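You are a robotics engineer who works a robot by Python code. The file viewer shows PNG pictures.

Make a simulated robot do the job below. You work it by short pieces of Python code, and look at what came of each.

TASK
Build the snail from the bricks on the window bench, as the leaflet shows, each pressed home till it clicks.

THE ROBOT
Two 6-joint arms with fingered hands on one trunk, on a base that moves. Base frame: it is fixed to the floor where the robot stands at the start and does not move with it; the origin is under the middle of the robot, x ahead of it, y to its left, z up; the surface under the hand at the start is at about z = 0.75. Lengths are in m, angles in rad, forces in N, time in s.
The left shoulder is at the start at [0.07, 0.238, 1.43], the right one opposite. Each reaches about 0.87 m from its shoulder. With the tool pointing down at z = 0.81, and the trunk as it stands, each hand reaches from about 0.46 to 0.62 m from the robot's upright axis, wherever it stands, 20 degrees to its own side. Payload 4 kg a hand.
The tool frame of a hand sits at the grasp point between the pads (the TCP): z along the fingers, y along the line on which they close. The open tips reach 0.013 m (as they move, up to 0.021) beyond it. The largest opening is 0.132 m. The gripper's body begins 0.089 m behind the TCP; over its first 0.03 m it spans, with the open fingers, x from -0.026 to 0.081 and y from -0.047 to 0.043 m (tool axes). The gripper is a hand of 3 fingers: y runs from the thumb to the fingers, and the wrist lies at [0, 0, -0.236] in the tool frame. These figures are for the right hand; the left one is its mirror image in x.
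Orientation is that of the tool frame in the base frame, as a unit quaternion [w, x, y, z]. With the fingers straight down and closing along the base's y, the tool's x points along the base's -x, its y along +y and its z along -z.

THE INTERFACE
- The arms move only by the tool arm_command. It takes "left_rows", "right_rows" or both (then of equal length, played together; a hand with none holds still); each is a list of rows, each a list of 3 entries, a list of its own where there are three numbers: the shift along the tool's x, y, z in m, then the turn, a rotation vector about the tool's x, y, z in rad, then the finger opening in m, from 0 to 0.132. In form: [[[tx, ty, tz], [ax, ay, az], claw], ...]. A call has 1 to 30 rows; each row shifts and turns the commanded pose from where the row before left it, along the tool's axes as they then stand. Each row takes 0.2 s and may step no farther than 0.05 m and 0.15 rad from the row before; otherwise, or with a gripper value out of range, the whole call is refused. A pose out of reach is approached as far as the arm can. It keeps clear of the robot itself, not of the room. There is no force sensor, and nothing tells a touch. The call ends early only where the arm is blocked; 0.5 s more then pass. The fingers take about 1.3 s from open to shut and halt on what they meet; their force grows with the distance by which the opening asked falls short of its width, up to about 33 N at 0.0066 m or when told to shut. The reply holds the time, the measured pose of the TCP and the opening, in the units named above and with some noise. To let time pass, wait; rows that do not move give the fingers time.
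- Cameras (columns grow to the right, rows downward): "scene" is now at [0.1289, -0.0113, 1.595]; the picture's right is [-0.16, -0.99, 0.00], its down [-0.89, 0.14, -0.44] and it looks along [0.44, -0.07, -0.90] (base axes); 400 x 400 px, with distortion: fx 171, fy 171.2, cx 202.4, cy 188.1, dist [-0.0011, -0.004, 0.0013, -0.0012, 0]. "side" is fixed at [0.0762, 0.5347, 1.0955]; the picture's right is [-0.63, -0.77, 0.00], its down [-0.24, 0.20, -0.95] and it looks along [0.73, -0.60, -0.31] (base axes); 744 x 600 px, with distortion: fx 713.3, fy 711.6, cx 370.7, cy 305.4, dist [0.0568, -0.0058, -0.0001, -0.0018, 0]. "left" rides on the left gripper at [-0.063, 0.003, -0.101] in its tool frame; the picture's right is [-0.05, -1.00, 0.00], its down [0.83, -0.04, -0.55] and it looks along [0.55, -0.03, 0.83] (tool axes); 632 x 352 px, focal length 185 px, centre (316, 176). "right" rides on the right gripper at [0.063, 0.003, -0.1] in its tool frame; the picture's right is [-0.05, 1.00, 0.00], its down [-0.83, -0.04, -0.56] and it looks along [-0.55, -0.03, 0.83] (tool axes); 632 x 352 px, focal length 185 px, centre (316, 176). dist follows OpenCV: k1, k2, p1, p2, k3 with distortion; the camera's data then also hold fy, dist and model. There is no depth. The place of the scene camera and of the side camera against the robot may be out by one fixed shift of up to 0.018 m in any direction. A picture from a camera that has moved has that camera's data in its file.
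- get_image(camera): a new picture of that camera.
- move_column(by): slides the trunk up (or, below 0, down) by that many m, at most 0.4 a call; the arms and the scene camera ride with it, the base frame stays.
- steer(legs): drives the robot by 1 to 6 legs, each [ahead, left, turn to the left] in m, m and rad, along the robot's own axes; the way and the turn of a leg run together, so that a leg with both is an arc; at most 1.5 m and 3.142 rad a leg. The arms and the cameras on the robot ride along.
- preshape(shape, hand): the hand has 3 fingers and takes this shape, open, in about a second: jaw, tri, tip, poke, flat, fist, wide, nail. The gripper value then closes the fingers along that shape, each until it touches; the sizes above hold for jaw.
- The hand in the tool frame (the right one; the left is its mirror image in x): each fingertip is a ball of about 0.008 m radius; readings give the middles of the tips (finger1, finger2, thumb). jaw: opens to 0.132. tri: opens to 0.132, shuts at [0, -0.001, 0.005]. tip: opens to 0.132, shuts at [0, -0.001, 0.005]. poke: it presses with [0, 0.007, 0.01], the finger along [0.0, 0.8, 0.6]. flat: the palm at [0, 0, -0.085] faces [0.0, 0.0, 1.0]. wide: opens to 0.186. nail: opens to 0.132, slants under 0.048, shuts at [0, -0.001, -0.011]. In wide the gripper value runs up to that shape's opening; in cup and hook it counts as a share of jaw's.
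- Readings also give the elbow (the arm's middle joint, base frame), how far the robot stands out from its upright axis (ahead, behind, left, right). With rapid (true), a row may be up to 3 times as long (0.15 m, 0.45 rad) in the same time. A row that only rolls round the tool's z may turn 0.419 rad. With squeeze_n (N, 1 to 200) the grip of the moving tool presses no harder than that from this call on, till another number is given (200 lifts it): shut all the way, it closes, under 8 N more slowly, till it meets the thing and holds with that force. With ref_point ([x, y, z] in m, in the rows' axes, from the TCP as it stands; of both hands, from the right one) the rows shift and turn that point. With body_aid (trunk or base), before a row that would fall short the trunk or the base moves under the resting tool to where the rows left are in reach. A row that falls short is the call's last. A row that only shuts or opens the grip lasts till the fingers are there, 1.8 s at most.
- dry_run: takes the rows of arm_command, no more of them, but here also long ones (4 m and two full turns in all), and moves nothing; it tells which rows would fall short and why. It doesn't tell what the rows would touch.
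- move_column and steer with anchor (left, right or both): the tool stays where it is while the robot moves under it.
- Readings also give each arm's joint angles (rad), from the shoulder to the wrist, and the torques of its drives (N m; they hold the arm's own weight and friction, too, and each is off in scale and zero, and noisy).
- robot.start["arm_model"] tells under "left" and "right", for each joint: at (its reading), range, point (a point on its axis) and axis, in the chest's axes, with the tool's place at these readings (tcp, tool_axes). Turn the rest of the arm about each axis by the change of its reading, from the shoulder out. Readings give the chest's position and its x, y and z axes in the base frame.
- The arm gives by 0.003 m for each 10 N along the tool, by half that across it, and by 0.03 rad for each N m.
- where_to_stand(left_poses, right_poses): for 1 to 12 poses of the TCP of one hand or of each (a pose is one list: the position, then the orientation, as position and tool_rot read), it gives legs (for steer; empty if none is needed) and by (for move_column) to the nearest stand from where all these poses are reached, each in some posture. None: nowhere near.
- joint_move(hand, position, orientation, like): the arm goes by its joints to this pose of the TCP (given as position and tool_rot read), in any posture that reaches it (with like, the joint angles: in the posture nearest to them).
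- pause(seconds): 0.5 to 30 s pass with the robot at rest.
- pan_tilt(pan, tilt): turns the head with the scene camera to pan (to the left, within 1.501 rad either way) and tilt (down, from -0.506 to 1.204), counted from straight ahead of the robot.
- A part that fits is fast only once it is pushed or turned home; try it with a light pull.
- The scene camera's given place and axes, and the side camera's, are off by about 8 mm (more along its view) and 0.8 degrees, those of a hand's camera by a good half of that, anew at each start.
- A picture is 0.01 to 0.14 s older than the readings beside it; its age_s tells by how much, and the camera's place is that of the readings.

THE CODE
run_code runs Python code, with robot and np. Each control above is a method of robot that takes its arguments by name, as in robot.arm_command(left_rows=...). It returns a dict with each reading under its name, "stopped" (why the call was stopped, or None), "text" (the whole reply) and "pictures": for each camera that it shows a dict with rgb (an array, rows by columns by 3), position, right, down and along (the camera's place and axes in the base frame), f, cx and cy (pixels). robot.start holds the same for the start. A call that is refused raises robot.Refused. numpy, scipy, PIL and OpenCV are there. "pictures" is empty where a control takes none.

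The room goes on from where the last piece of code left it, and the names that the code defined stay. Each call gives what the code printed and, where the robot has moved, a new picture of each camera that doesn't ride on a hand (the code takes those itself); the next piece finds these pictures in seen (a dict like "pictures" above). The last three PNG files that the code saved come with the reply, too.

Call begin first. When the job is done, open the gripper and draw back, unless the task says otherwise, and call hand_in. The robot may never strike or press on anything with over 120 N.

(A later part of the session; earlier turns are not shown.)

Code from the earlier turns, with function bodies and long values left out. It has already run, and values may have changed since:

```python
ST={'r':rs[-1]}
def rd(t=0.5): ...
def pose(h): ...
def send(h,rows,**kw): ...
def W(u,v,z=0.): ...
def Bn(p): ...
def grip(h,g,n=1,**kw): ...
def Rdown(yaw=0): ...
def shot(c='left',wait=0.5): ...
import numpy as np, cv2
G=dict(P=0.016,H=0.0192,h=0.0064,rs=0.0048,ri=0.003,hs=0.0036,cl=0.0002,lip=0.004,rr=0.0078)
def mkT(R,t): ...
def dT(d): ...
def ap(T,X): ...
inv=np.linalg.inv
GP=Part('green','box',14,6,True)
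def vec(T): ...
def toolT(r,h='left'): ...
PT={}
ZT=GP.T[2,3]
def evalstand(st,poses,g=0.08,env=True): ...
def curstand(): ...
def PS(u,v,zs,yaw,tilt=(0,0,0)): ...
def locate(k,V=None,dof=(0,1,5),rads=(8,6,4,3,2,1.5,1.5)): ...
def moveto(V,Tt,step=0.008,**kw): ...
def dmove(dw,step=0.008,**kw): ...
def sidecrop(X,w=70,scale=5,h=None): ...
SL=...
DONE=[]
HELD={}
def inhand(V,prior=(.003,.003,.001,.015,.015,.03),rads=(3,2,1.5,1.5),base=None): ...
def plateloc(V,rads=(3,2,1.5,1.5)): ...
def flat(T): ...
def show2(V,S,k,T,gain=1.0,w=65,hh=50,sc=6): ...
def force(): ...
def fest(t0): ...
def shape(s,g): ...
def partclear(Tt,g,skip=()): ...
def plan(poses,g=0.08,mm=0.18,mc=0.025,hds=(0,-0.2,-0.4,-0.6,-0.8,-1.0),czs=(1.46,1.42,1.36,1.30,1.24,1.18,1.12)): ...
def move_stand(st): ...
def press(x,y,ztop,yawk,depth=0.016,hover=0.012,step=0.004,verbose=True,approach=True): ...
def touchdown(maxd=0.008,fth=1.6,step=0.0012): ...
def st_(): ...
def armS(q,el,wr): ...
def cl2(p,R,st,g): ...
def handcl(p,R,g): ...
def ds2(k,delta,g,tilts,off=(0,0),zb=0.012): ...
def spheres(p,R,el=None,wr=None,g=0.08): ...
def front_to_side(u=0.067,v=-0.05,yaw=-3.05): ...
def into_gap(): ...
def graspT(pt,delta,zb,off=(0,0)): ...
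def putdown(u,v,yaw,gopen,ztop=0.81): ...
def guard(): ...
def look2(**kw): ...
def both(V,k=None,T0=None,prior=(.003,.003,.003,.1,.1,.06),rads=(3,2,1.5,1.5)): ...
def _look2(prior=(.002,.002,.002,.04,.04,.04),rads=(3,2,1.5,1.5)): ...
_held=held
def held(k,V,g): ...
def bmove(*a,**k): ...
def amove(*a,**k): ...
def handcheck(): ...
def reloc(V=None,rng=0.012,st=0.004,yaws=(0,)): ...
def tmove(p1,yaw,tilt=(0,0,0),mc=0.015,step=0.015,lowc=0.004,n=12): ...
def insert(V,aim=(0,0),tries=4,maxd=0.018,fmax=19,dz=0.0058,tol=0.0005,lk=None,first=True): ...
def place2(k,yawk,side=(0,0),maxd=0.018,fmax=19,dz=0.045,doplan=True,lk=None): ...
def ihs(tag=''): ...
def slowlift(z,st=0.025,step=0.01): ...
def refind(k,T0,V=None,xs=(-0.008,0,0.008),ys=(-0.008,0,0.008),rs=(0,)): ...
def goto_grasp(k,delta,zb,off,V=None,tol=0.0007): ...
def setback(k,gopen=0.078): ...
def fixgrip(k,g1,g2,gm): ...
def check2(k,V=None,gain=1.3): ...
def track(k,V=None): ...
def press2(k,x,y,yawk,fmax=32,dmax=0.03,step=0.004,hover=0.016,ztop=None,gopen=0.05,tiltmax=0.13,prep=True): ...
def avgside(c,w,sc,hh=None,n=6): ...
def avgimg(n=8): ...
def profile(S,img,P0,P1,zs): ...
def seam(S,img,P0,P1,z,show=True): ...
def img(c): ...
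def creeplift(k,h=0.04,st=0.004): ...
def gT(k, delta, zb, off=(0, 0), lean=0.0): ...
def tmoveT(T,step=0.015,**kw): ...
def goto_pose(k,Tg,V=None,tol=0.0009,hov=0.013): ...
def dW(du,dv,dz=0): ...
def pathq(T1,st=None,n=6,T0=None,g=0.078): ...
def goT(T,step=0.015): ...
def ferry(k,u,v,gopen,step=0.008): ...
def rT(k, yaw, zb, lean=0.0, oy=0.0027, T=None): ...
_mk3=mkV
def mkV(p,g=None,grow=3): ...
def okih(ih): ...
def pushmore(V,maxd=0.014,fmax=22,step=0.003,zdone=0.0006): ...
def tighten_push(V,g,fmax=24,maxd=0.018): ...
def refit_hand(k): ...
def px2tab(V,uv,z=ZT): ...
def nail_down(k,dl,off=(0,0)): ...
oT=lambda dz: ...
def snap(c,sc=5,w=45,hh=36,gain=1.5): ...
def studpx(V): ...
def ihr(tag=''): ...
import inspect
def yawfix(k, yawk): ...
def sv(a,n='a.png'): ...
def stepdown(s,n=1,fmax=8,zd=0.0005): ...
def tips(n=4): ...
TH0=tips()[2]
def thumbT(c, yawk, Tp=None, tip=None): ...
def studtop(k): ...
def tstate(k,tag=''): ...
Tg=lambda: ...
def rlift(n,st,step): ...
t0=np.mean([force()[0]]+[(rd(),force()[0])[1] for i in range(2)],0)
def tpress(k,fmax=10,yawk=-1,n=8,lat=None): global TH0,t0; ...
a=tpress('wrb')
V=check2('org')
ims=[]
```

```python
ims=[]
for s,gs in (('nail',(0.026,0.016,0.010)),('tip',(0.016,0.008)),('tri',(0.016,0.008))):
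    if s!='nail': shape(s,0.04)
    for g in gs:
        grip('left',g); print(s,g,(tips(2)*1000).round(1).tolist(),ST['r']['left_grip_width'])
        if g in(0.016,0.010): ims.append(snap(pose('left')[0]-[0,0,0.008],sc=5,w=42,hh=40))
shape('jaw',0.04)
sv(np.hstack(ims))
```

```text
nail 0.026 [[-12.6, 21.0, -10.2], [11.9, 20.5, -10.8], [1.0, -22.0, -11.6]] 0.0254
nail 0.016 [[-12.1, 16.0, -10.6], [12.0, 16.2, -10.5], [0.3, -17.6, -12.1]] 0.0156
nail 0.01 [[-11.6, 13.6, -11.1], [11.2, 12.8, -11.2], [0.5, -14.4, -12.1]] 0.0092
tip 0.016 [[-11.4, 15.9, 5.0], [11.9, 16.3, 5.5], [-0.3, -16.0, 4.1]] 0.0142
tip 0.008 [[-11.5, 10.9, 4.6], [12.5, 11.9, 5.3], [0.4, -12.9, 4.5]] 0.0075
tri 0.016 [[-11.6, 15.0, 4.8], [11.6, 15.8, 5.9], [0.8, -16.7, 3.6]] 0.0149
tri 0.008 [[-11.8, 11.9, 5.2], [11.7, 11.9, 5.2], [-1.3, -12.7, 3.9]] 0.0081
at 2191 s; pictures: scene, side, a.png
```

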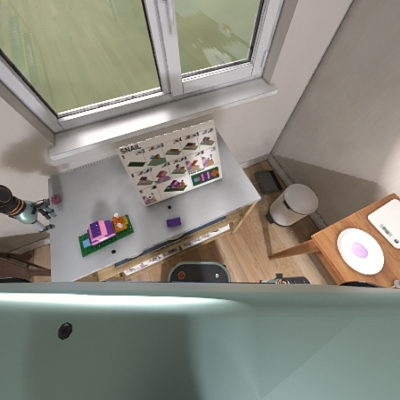

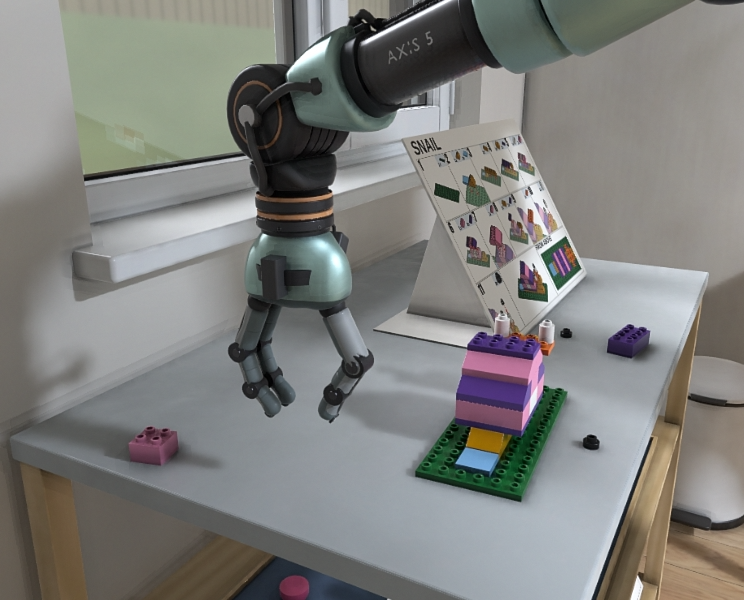

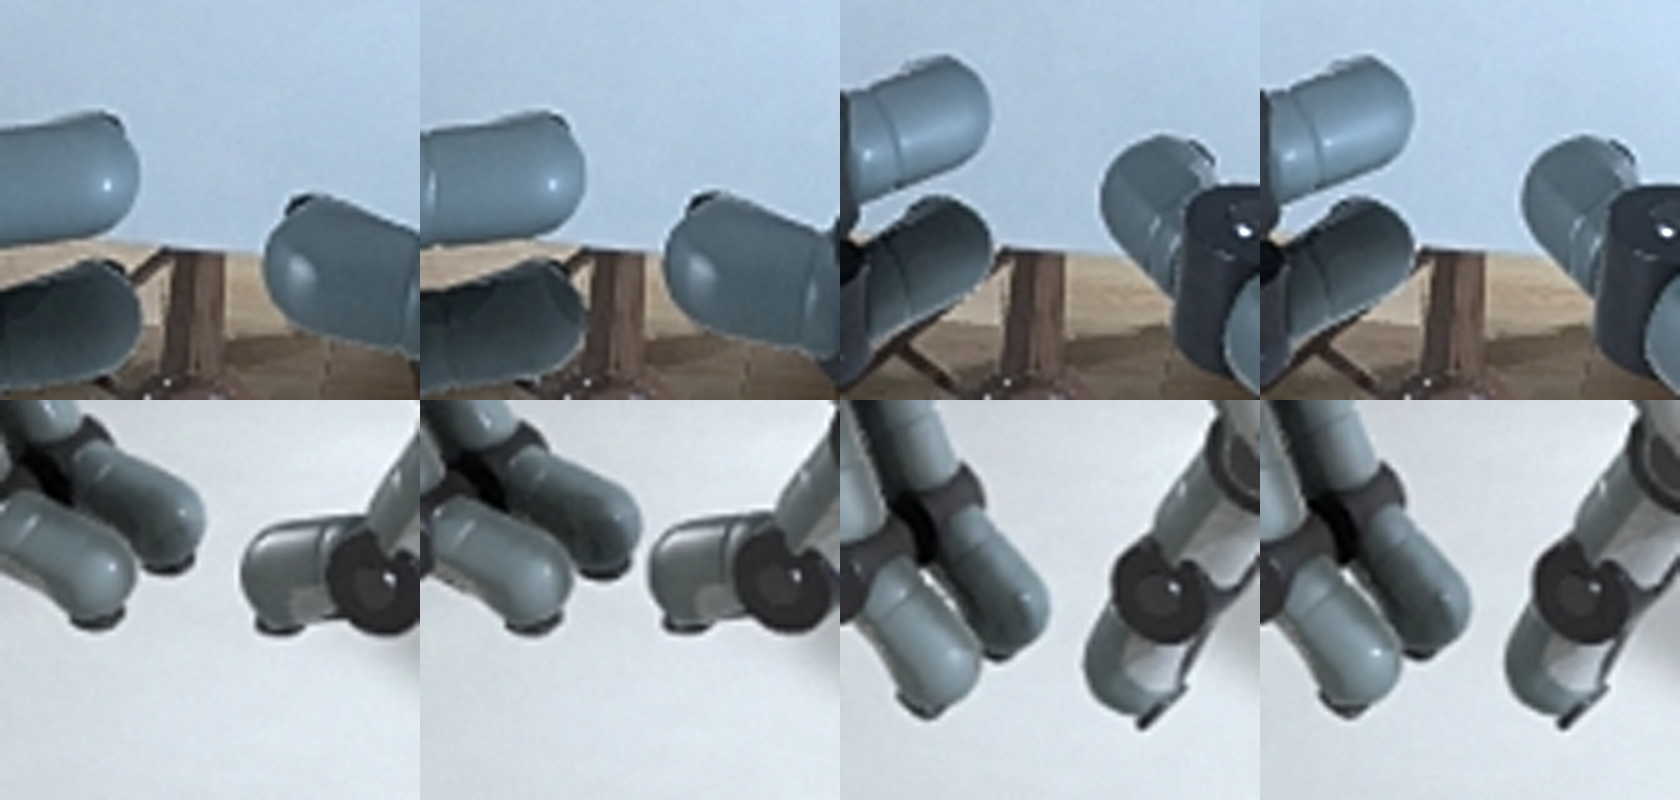

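```python
print(Bn(PT['bka'].T[:3,3]),Bn(PT['bkb'].T[:3,3]))
P=PS(0.385,-0.174,(0.748,0.80,0.89),-3.04)+PS(0.40,-0.31,(0.75,),-3.04)+PS(0.46,-0.32,(0.75,0.86),-3.04)+PS(0.46,-0.31,(0.76,0.86),-1.47)+PS(0.452,-0.247,(0.84,0.87),-1.47)
print(evalstand(curstand(),P,0.03)[:2]); r=plan(P,0.03); print(r); st=r[0]; print(evalstand(st,P,0.03)[2].round(2))
print(partclear(mkT(Rdown(-3.04),W(0.385,-0.174,0.748+0.012)),0.05,skip=('bka',)))
```

```text
[ 0.385  -0.1736  0.7508] [ 0.4899 -0.4576  0.7508]
(np.float64(0.16165180826805514), np.float64(0.04465278971460665))
(array([-0.0094, -0.42  , -0.397 ,  1.3628]), np.float64(0.18200485956983536), np.float64(0.04465278971460665))
[[-0.45  0.51  0.    1.75  0.47 -1.29 -0.98]
 [-0.51  0.65  0.    1.93  0.57 -1.37 -0.85]
 [-0.63  1.1   0.    2.2   0.84 -1.3  -0.5 ]
 [-0.23  0.07  0.    1.7   0.07 -1.48 -1.06]
 [-0.04  0.1   0.    1.52  0.1  -1.48 -1.08]
 [-0.05  0.14  0.    1.87  0.15 -1.82 -1.03]
 [-0.06  0.13  0.    1.57  0.13 -1.51  0.5 ]
 [-0.06  0.18  0.    1.88  0.19 -1.82  0.56]
 [-0.18  0.41  0.    1.88  0.41 -1.68  0.62]
 [-0.18  0.46  0.    1.97  0.47 -1.75  0.67]]
(0.0272, 'p24')
at 2191 s; pictures: none, as the robot has not moved
```

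```python
dmove([0,0,0.905-pose('left')[0][2]],0.02); tmove(W(0.56,-0.10,0.905),-1.47,step=0.02)
move_stand([-0.012,-0.42,-0.397,1.362])
tmove(W(0.50,-0.17,0.905),-3.04,step=0.02); shape('nail',0.028)
V=mkV(shot()); Tp,info=plateloc(V,(8,6,4,3,2,1.5,1.5)); print((vec(inv(GP.T)@Tp)*1000).round(1),info['inl']); GP.T=flat(Tp)
tmove(W(0.383,-0.174,0.885),-3.04,step=0.02); tmove(W(0.383,-0.174,0.79),-3.04,step=0.015)
V=refind('bka',PT['bka'].T,xs=(-0.004,0,0.004),ys=(-0.004,0,0.004)); print(Bn(PT['bka'].T[:3,3]))
sv(snap(PT['bka'].T[:3,3],sc=7)); sv(cv2.resize(V.p['rgb'],None,fx=2,fy=2,interpolation=cv2.INTER_CUBIC),'b.png')
```

```text
base [-0.0106 -0.4194 -0.397 ]
stand [-0.0106 -0.4194 -0.397   1.3615] tcp [ 0.5188 -0.0961  0.9041]
[ 0.1 -1.2  0.9 -4.7  0.7  3.8] 0.81
[(0.84, array([ 1., -0.,  0.,  0.,  0.,  0.])), (0.84, array([ 1., -0.,  0.,  0.,  0.,  0.]))]
bka moved [0. 0. 0. 0. 0. 0.] 79 0.85 0.26
[ 0.3856 -0.174   0.7508]
at 2207 s; pictures: scene, side, a.png, b.png
```

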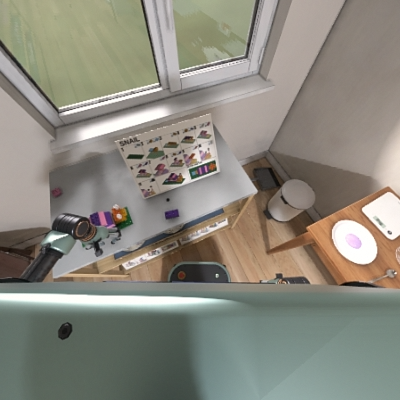

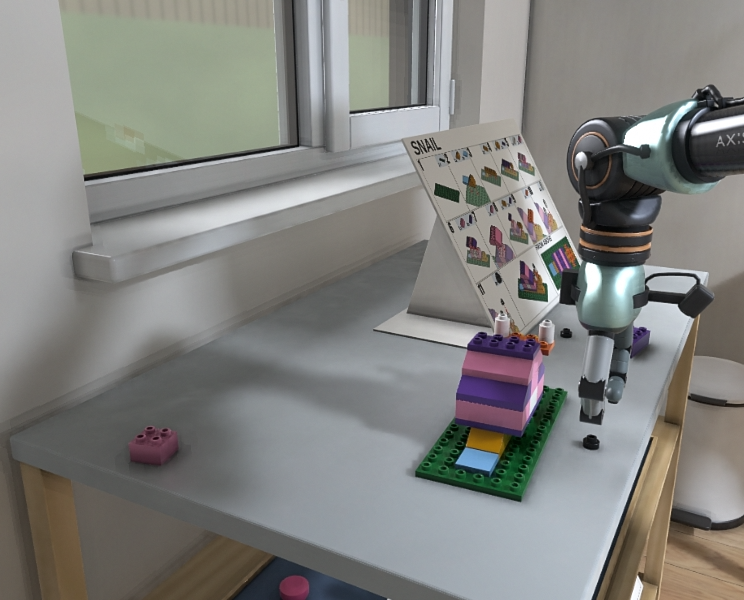

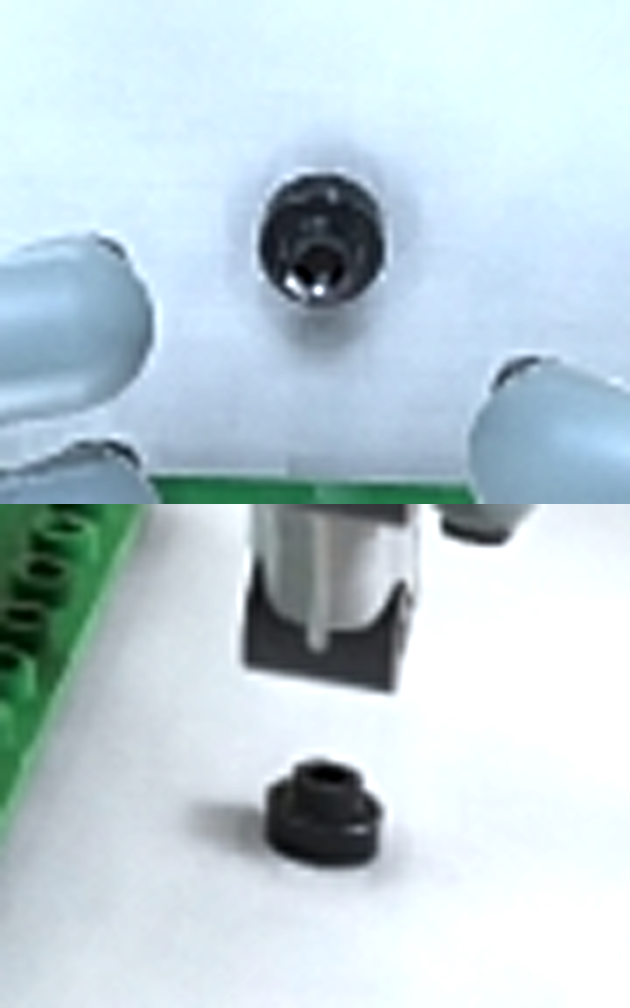

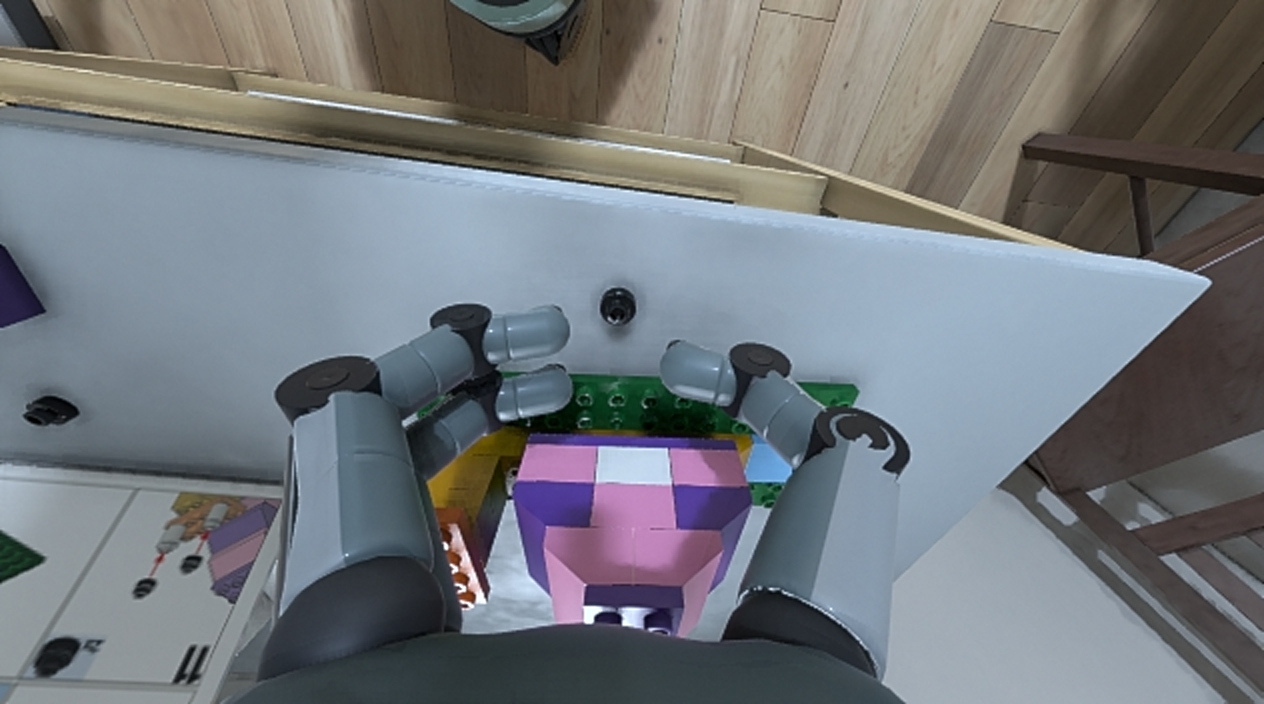

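```python
def nail_round(k,yaw,oy=0.0022):
    global t0
    Tn=lambda z:rT(k,yaw,z-0.0048,oy=oy)
    V=locate(k); moveto(V,Tn(0.014),step=0.006); V=locate(k,rads=(3,2,1.5,1.5)); t0=np.mean([(rd(),force()[0])[1] for i in range(2)],0)
    moveto(V,Tn(0.003),step=0.004); V=locate(k,rads=(3,2,1.5,1.5)); print(' err',(vec(inv(V.tool)@Tn(0))*1000).round(1))
    moveto(V,Tn(-0.0008),step=0.003)
    for i in range(5):
        V=mkV(shot()); F=fest(t0); z=(V.tool[2,3]-ZT)*1000; print('  tcp over table %.1f F %.1f'%(z,F))
        if F>1.5 or z<-2.8: break
        dmove([0,0,-0.0008])
    V=locate(k,V,rads=(3,2,1.5,1.5)); print(' in tool',((inv(V.tool)@PT[k].T)[:3,3]*1000).round(1),'tilt',V.tool[:2,2].round(3)); return V
V=nail_round('bka',-3.04); st_()
sv(snap(PT['bka'].T[:3,3],sc=7))
```

```text
bka moved [-0.   0.1  0.   0.   0.   0. ] 79 0.85 0.24
bka moved [-0.6  0.3  0.   0.   0.   0. ] 79 0.82 0.3
bka moved [2.2 0.1 0.  0.  0.  0. ] 76 0.74 0.25
 err [ 0.2  0.6  4.8  0.  -3.2  1. ]
  tcp over table -2.7 F 0.3
  tcp over table -3.2 F -0.6
bka moved [-1.2 -0.5  0.   0.   0.   0. ] 74 0.8 0.22
 in tool [-0.9  2.4 -3.2] tilt [-0.007  0.002]
  w 0.029 F 0.4 z -3.2 [[22.0, -10.9], [22.1, -11.0], [-23.2, -12.0]]
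at 2216 s; pictures: scene, side, a.png
```

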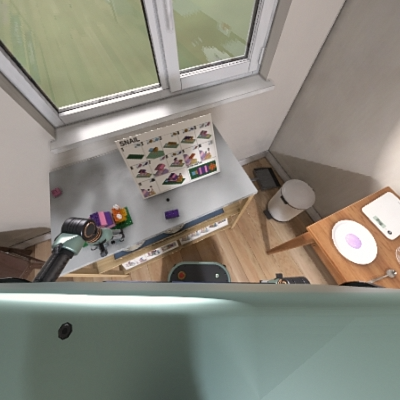

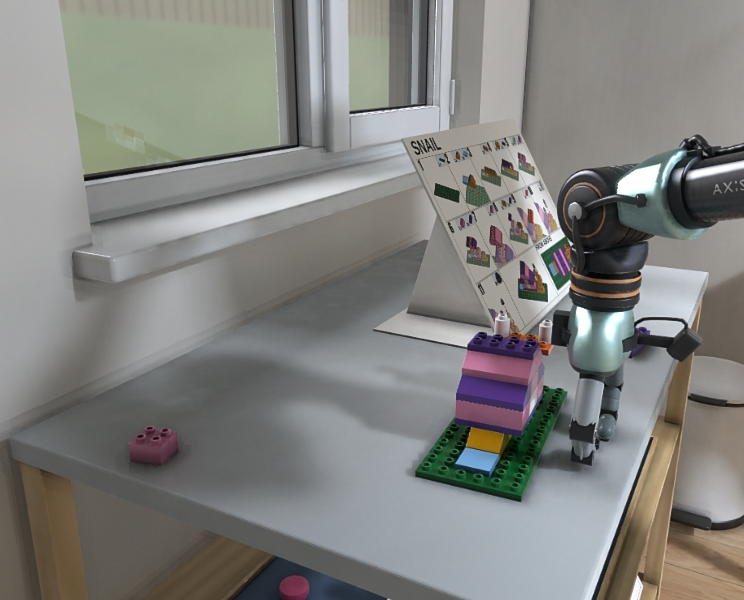

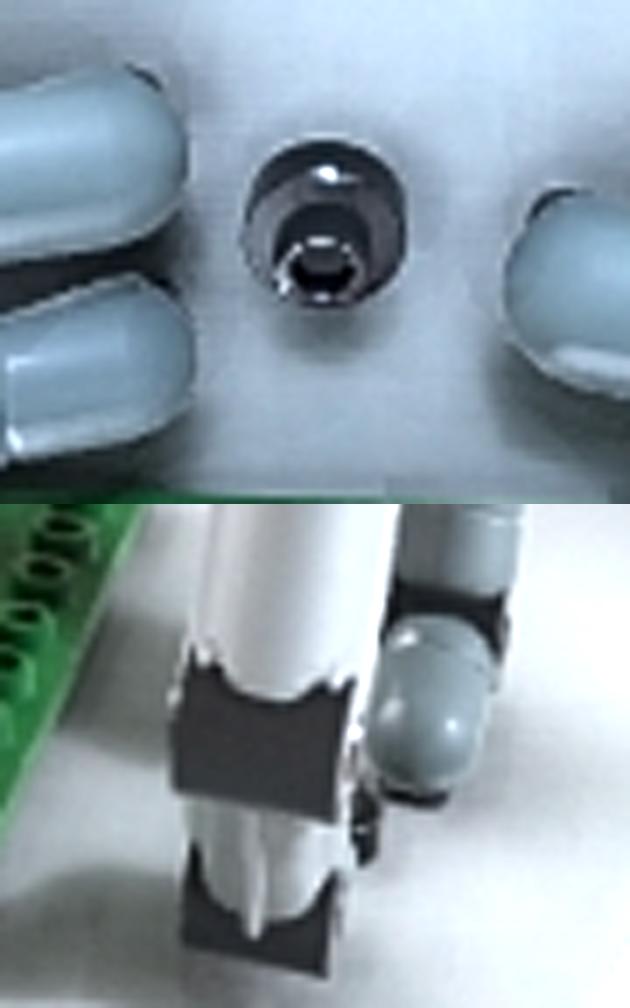

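```python
for i in range(6):
    dmove([0,0,-0.0007]); rd(); F=fest(t0); print(round((pose('left')[0][2]-ZT)*1000,1),round(F,1))
    if F>1.6: break
V=locate('bka',rads=(3,2,1.5,1.5)); print(' in tool',((inv(V.tool)@PT['bka'].T)[:3,3]*1000).round(1))
Tp,info=plateloc(V,(4,3,2,1.5,1.5)); print((vec(inv(GP.T)@Tp)*1000).round(1),info['inl'])
sv(snap(PT['bka'].T[:3,3],sc=7)); sv(sidecrop((GP.T@SL['wrb'])[:3,3],60,6),'b.png')
```

```text
-2.7 0.8
-2.7 1.2
-4.3 3.1
bka moved [-0.9  0.1  0.   0.   0.   0. ] 73 0.74 0.27
 in tool [-1.   2.1 -4.5]
[-0.4  0.6 -0.2 -3.3 -0.9 -1.3] 0.86
at 2219 s; pictures: scene, side, a.png, b.png
```

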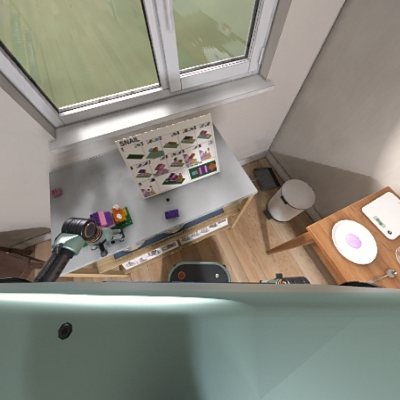

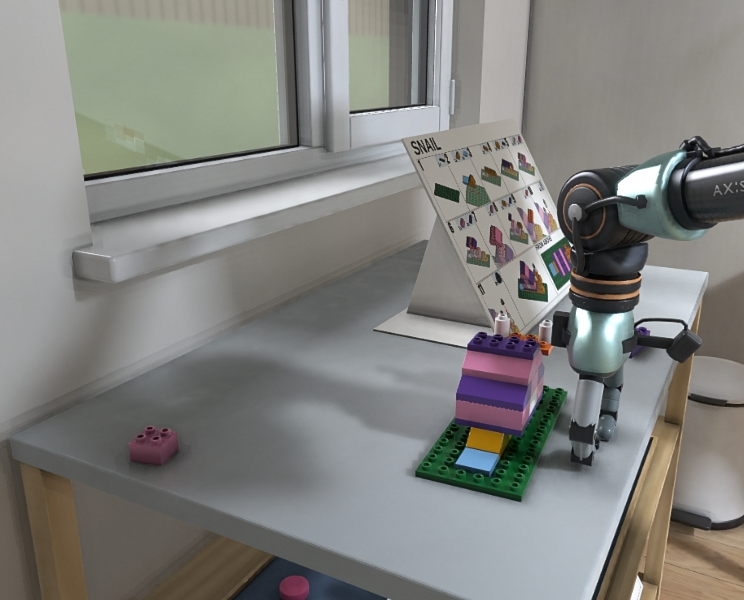

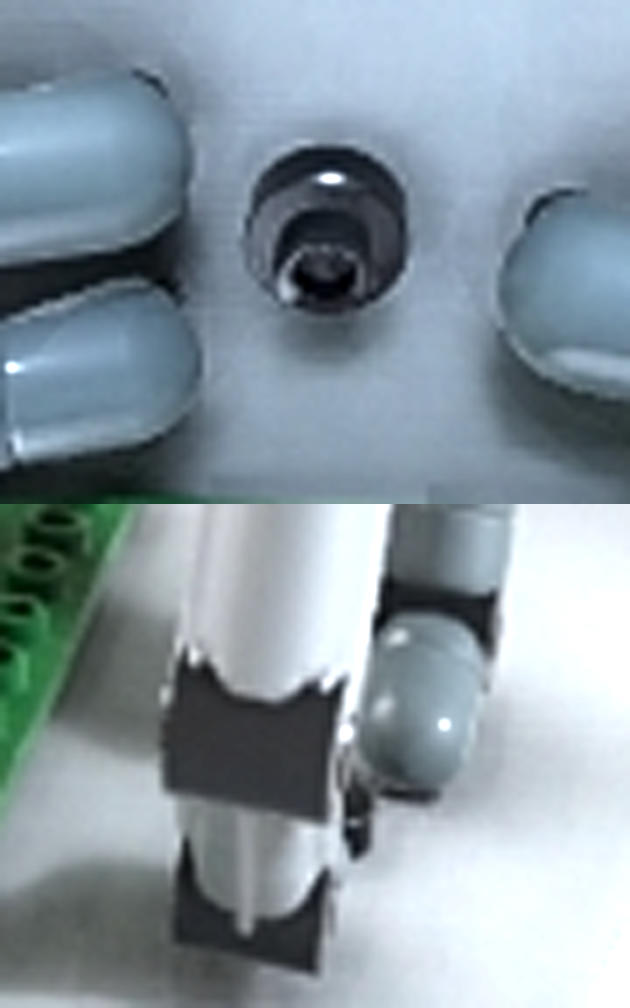

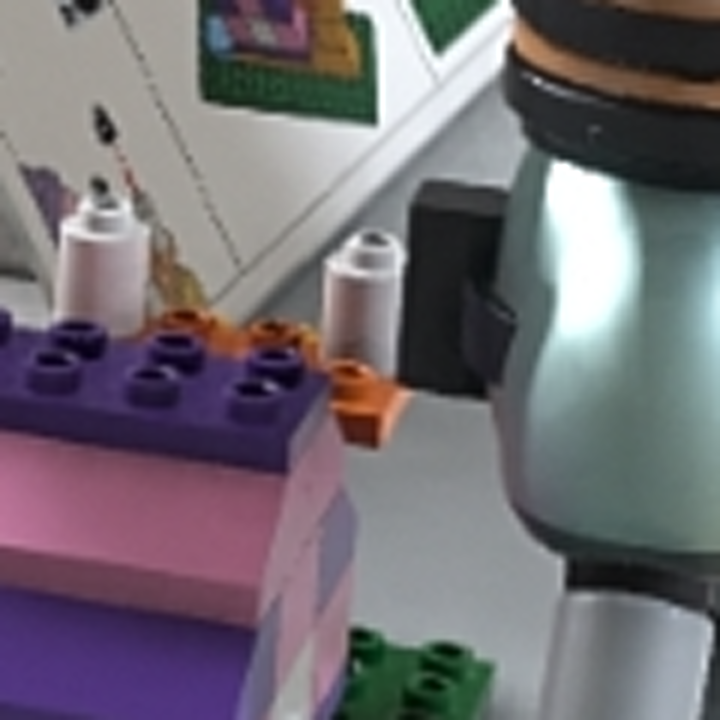

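```python
R=pose('left')[1]; dmove(R@[-0.0004,0,-0.0009]); st_()
ims=[]
for g in (0.016,0.0105):
    grip('left',g,squeeze_n=200); st_()
ims.append(snap(PT['bka'].T[:3,3],sc=7))
grip('left',0.0062); st_(); send('left',[[[0,0,0],[0,0,0],0.0062]]*2); st_()
ims.append(snap(PT['bka'].T[:3,3],sc=7))
sv(np.hstack(ims))
```

```text
w 0.0282 F 2.4 z -3.8 [[22.0, -10.9], [22.8, -11.2], [-23.2, -12.0]]
  w 0.0169 F 1.8 z -4.1 [[16.7, -11.6], [15.7, -11.1], [-18.4, -12.2]]
  w 0.0109 F -0.2 z -4.6 [[13.1, -12.2], [12.8, -11.3], [-13.3, -13.0]]
  w 0.0073 F 0.8 z -4.2 [[11.1, -11.2], [12.1, -10.8], [-10.9, -13.0]]
  w 0.0078 F 1.9 z -4.2 [[11.1, -11.2], [12.1, -10.8], [-12.5, -13.1]]
at 2227 s; pictures: scene, side, a.png
```

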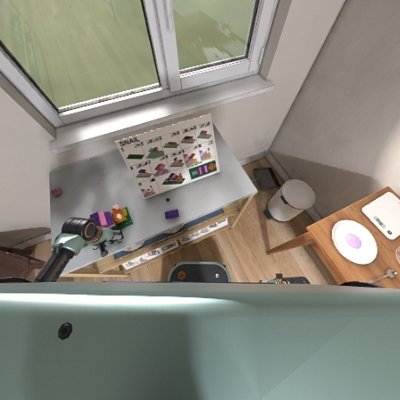

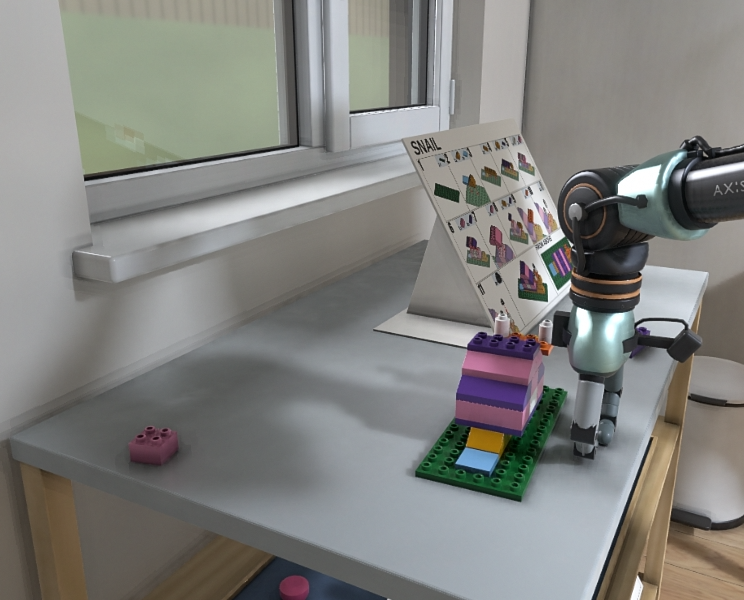

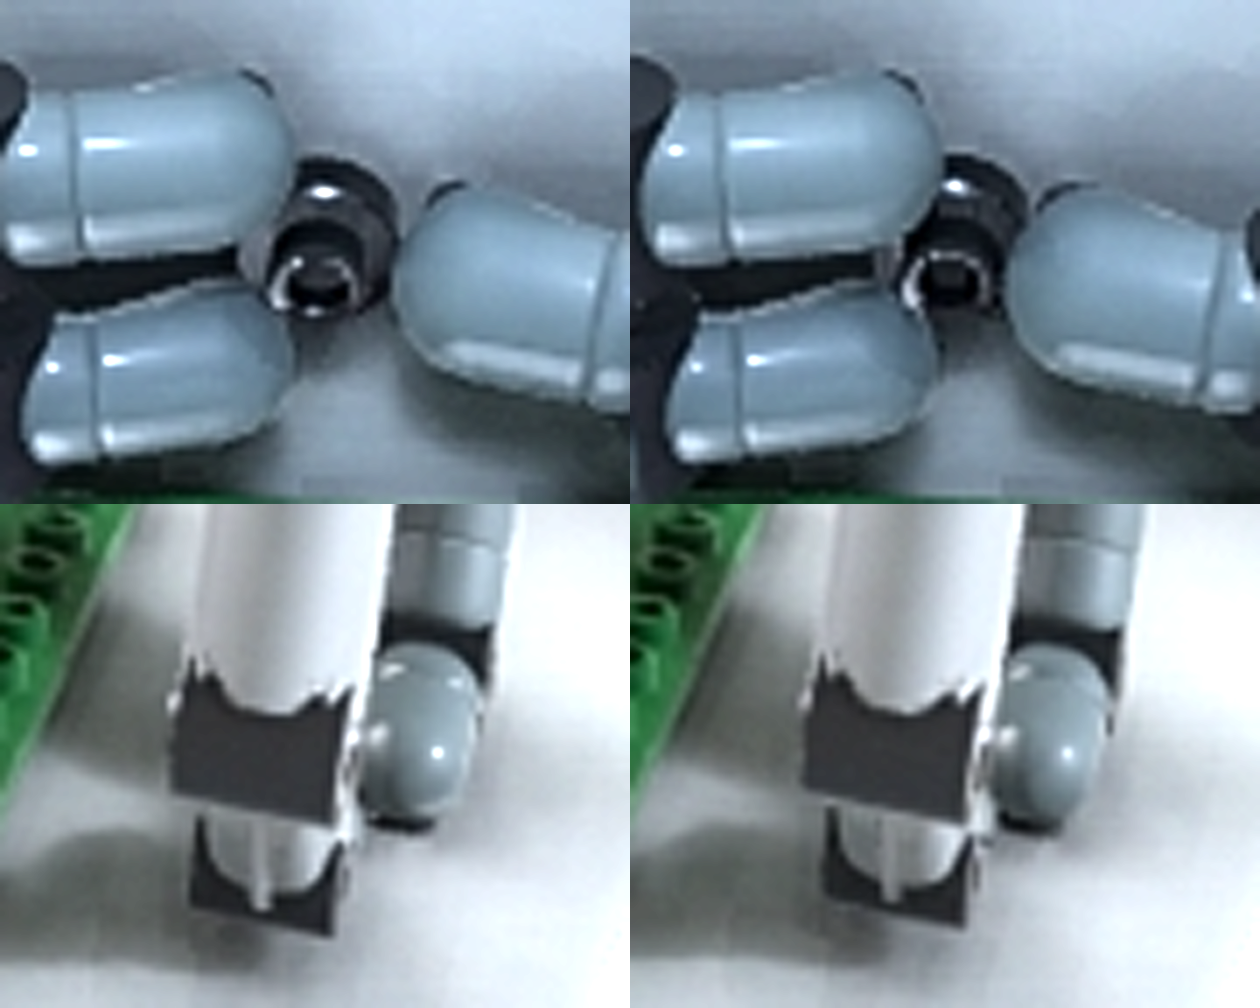

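```python
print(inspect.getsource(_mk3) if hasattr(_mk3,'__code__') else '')
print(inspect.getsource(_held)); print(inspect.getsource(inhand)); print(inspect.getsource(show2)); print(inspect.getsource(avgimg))
V=mkV(shot(),0.007); T0=PT['bka'].T.copy(); V=locate('bka',V,rads=(3,2,1.5,1.5)); print(((inv(V.tool)@PT['bka'].T)[:3,3]*1000).round(1))
def hcrop(V,T,k,sc=12,w=26,hh=24,gain=1.5,mask=False):
    pt=PT[k]; u,v=V.pj(ap(T,np.array([[0,0,0.005]])))[0].round().astype(int); x0,y0=u-w,v-hh
    im=np.clip(cv2.resize(V.p['rgb'][y0:y0+2*hh,x0:x0+2*w],None,fx=sc,fy=sc,interpolation=cv2.INTER_CUBIC)*gain,0,255).astype(np.uint8)
    if mask:
        m=cv2.resize(V.mask[y0:y0+2*hh,x0:x0+2*w].astype(np.uint8),None,fx=sc,fy=sc,interpolation=cv2.INTER_NEAREST)>0; im[m,0]=np.clip(im[m,0].astype(int)+50,0,255)
    a=np.linspace(0,2*np.pi,36,endpoint=False)
    for r,z,col_ in((0.0078,0,(255,0,0)),(0.0078,pt.h,(0,255,255)),(0.0046,pt.h+0.0042,(255,255,0)),(0.0028,pt.h+0.0042,(0,255,0))):
        for q in V.pj(ap(T,np.c_[r*np.cos(a),r*np.sin(a),np.full(36,z)])): cv2.circle(im,(int(round((q[0]-x0+.5)*sc)),int(round((q[1]-y0+.5)*sc))),1,col_,-1)
    return im
sv(np.hstack([hcrop(V,PT['bka'].T,'bka'),hcrop(V,PT['bka'].T,'bka',mask=True)]))
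```

```text
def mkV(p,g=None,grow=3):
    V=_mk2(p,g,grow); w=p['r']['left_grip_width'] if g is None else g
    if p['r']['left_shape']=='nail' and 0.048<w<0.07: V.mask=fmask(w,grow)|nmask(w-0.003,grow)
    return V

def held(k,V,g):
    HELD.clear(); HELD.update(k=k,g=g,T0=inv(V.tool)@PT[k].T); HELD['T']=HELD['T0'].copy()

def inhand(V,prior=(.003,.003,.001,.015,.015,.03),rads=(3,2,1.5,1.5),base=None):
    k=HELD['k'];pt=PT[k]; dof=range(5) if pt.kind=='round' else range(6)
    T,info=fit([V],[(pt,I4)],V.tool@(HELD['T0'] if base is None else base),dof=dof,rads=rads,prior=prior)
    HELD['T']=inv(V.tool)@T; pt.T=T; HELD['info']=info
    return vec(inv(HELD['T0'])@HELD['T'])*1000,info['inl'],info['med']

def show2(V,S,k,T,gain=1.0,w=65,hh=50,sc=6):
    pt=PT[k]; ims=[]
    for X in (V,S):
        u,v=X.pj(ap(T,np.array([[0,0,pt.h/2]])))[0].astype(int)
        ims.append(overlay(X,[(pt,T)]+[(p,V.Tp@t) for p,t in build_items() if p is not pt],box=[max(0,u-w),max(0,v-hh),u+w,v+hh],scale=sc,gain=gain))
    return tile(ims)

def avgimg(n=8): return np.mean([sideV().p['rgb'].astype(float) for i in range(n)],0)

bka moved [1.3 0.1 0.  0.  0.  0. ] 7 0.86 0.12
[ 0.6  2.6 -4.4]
at 2227 s; pictures: scene, side, a.png
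```

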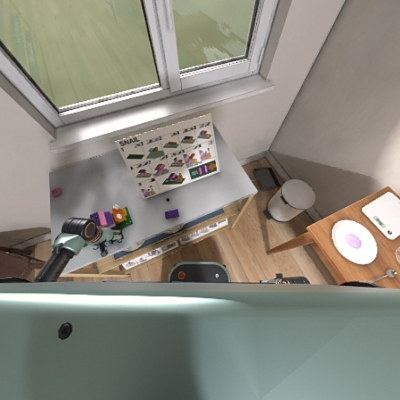

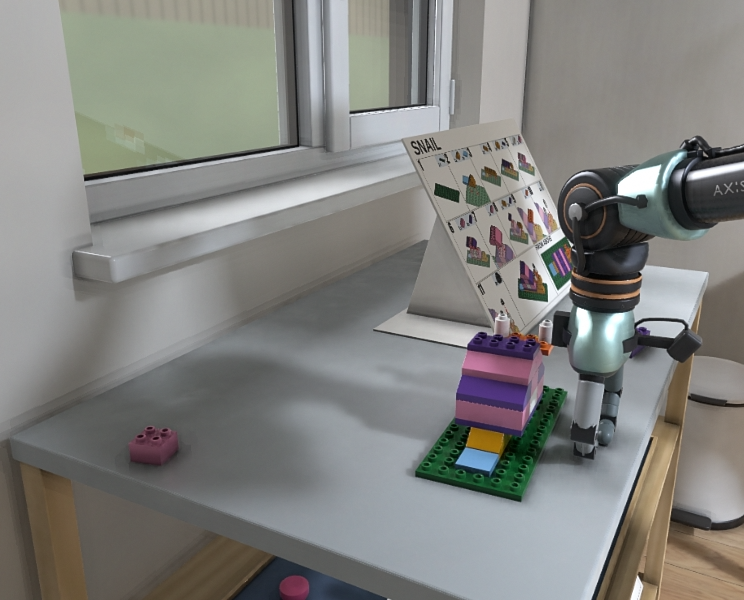

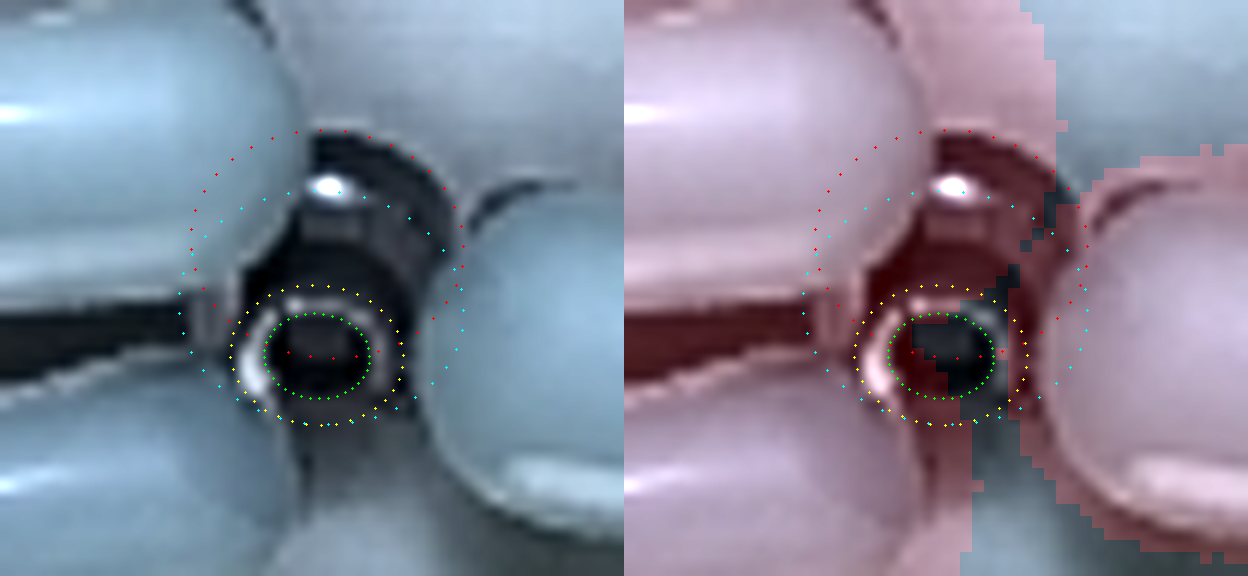

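```python
from scipy.ndimage import map_coordinates
def arcfit(V,Th=None):
    # offset (tool x, y, in mm) of the visible lower rim of the held black plate against its stored pose
    Th=HELD['T'] if Th is None else Th; c=Th[:3,3]; g=V.p['rgb'].astype(float).mean(2); A=[];b=[];con=[]
    for a in np.radians(np.arange(178,236,3)):
        n=np.array([np.cos(a),np.sin(a),0]); rs=np.arange(0.0058,0.0100,0.0001)
        q=V.pj(ap(V.tool,c+rs[:,None]*n)); I=map_coordinates(g,[q[:,1],q[:,0]],order=3)
        d=np.gradient(I); j=np.argmax(d); A.append(n[:2]); b.append(rs[j]-0.0078); con.append(I.max()-I.min())
    A=np.array(A); b=np.array(b); x=np.linalg.lstsq(np.r_[A,0.3*np.eye(2)],np.r_[b,0,0],rcond=None)[0]
    return (x*1000).round(2),round(float(np.std(b-A@x)*1000),2),round(float(np.mean(con)))
held('bka',V,0.007); HELD['T'][:3,3]=[0.0007,0.0026,-0.0042]; HELD['T0']=HELD['T'].copy()
def ihb(tag=''):
    V=mkV(shot(),HELD['g']); PT[HELD['k']].T=V.tool@HELD['T']; a=arcfit(V); print(tag,round(ST['r']['time'],1),'z %.1f'%((PT[HELD['k']].T[2,3]-ZT)*1000),a,ST['r']['left_grip_width']); V.arc=a
    V.c=hcrop(V,PT[HELD['k']].T,HELD['k'],sc=9,w=22,hh=22); return V
ims=[ihb('0').c]
for i in range(2):
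    dmove([0,0,0.003],0.002); ims.append(ihb('up').c)
rd(2); ims.append(ihb('wait').c)
sv(np.hstack(ims))
```

```text
0 2227.9 z -0.2 (array([0.09, 0.02]), 0.07, 73) 0.0078
up 2229.3 z 4.1 (array([ 0.05, -0.05]), 0.05, 66) 0.0077
up 2230.3 z 5.9 (array([-0.05, -0.46]), 0.1, 57) 0.0076
wait 2232.8 z 6.0 (array([-0.09, -0.64]), 0.12, 65) 0.0077
at 2233 s; pictures: scene, side, a.png
```

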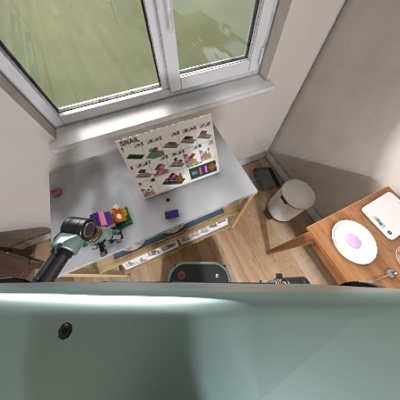

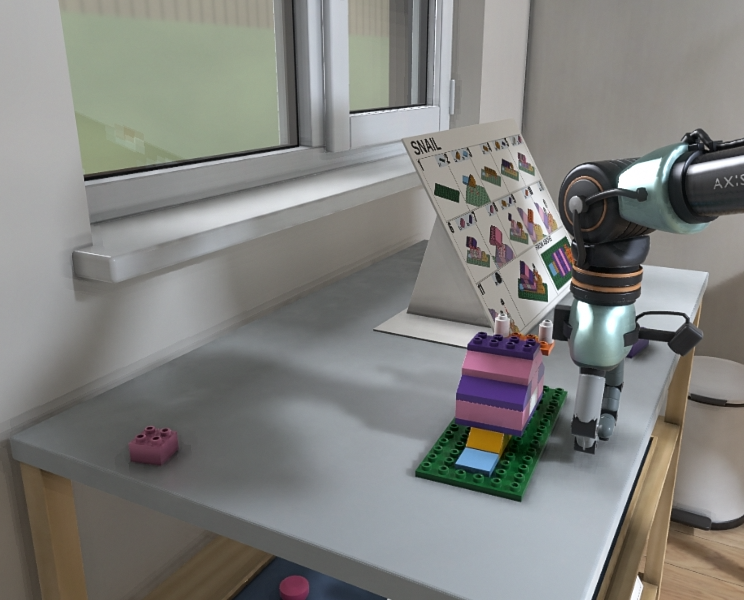

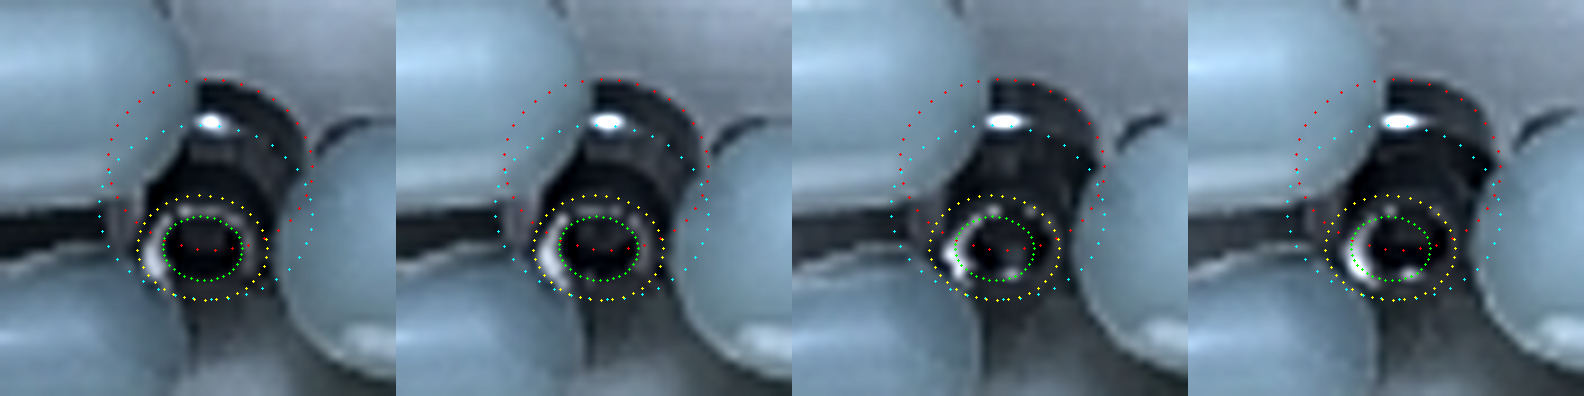

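```python
ims=[]
z=pose('left')[0][2]
tmove(W(0.385,-0.25,z),-3.04,step=0.008,lowc=-0.01); ims.append(ihb('a').c)
tmove(W(0.392,-0.318,z),-3.04,step=0.008,lowc=-0.01); ims.append(ihb('b').c)
for y in np.linspace(-3.04,-1.47,7): print(round(y,2),partclear(mkT(Rdown(y),W(0.392,-0.318,z+0.012)),0.03))
sv(np.hstack(ims))
```

```text
a 2235.8 z 5.3 (array([-1.49, -0.2 ]), 0.17, 66) 0.0069
b 2238.5 z 5.6 (array([-1.58, -0.27]), 0.59, 19) 0.0071
-3.04 (0.0403, 'sp4')
-2.78 (0.0395, 'sp4')
-2.52 (0.0447, 'sp4')
-2.26 (0.053, 'sp4')
-1.99 (0.0507, 'y3')
-1.73 (0.0362, 'y3')
-1.47 (0.0242, 'y3')
at 2239 s; pictures: scene, side, a.png
```

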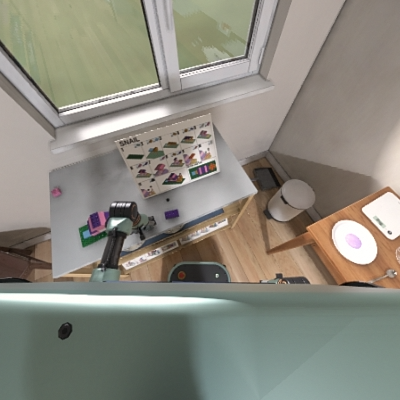

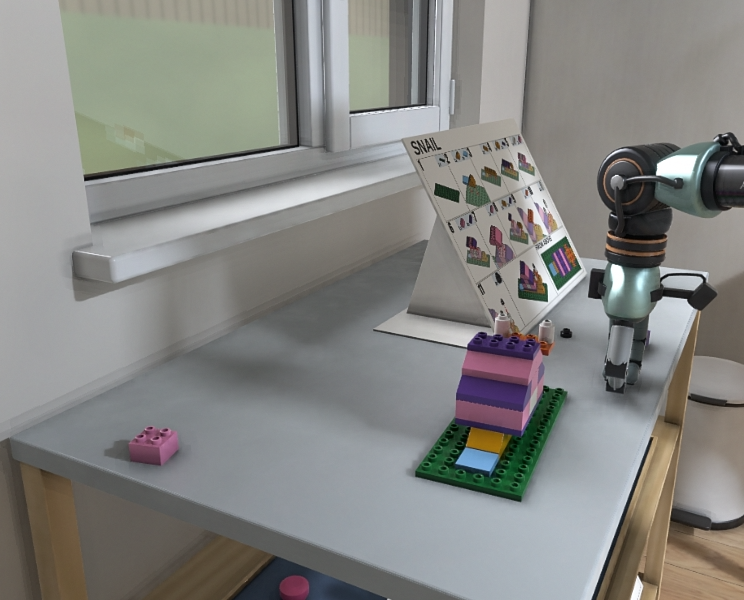

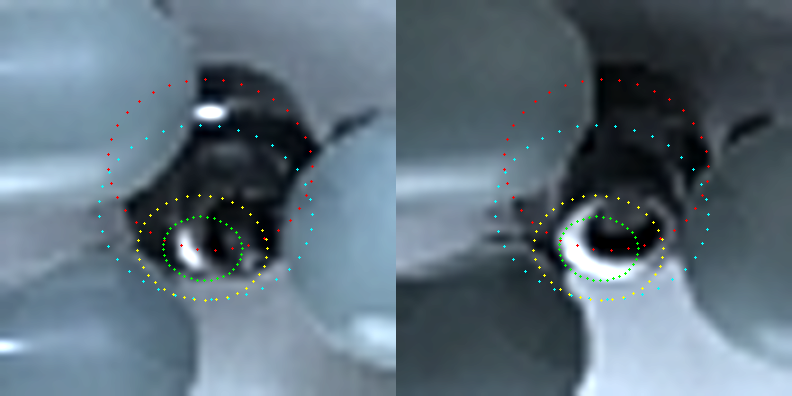

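```python
z=pose('left')[0][2]
tmove(W(0.395,-0.322,z),-2.25,step=0.008,lowc=-0.01); a=ihb('c').c
tmove(W(0.405,-0.325,z),-1.47,step=0.008,lowc=-0.01); V=ihb('d')
sv(np.hstack([a,V.c])); sv(np.clip(sidecrop(PT['bka'].T[:3,3]+[0,0,0.006],30,12,22)*1.4,0,255),'b.png')
```

```text
c 2240.9 z 6.3 (array([-2.25,  3.09]), 1.16, 20) 0.0054
d 2242.9 z 4.5 (array([-0.59,  2.22]), 1.5, 23) 0.0054
at 2243 s; pictures: scene, side, a.png, b.png
```

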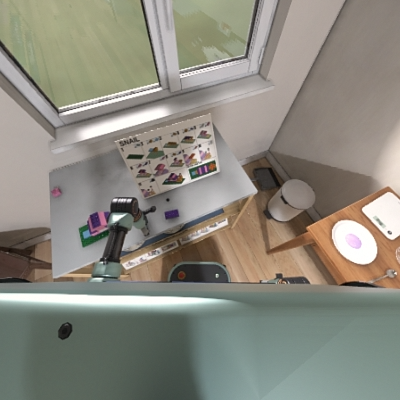

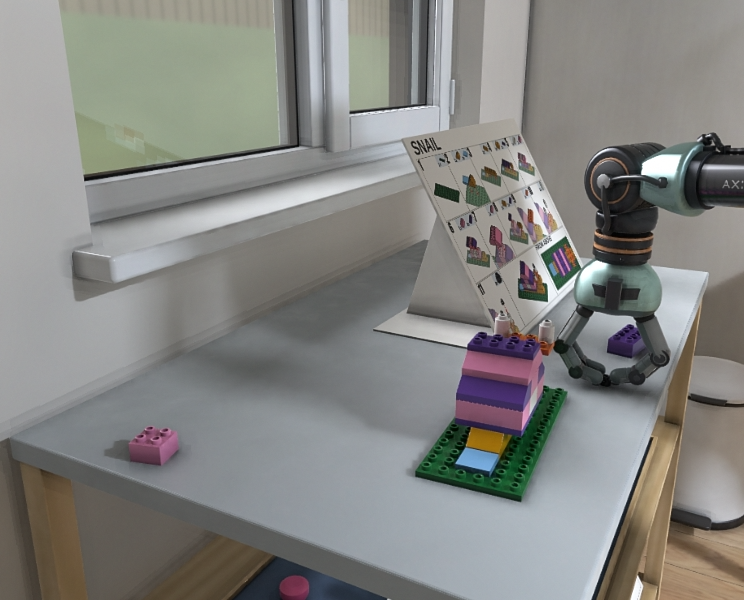

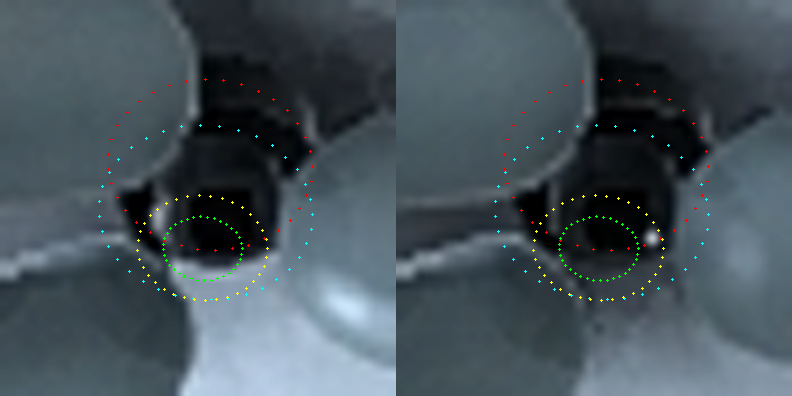

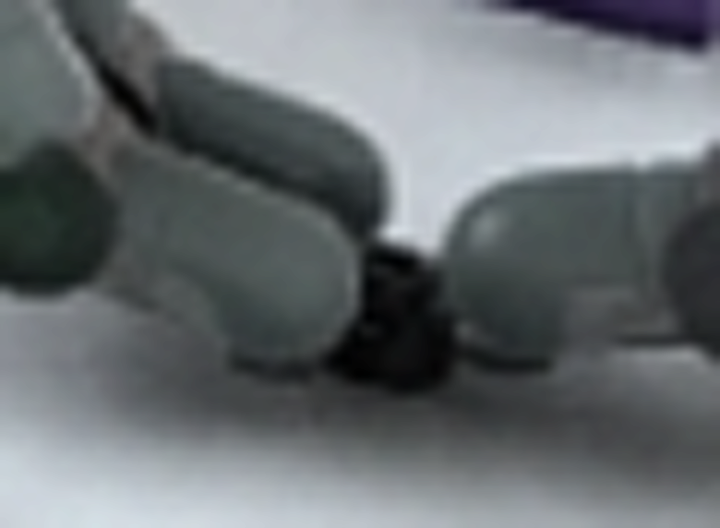

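```python
tmove(W(0.42,-0.322,pose('left')[0][2]),-1.47,step=0.005,lowc=-0.01)
dmove([0,0,-0.002],0.002); T=flat(toolT(rd())@HELD['T']); T[2,3]=ZT; HELD.clear()
grip('left',0.016); grip('left',0.028); dmove([0,0,0.010],0.005)
V=refind('bka',T,xs=(-0.003,0,0.003),ys=(-0.003,0,0.003)); print(Bn(PT['bka'].T[:3,3]))
sv(snap(PT['bka'].T[:3,3],sc=7))
```

```text
[(0.79, array([ 1., -0.,  0.,  0.,  0.,  0.])), (0.78, array([ 1., -0.,  0.,  0.,  0.,  0.]))]
bka moved [-0. -0.  0.  0.  0.  0.] 63 0.83 0.31
[ 0.4217 -0.3207  0.7508]
at 2248 s; pictures: scene, side, a.png
```

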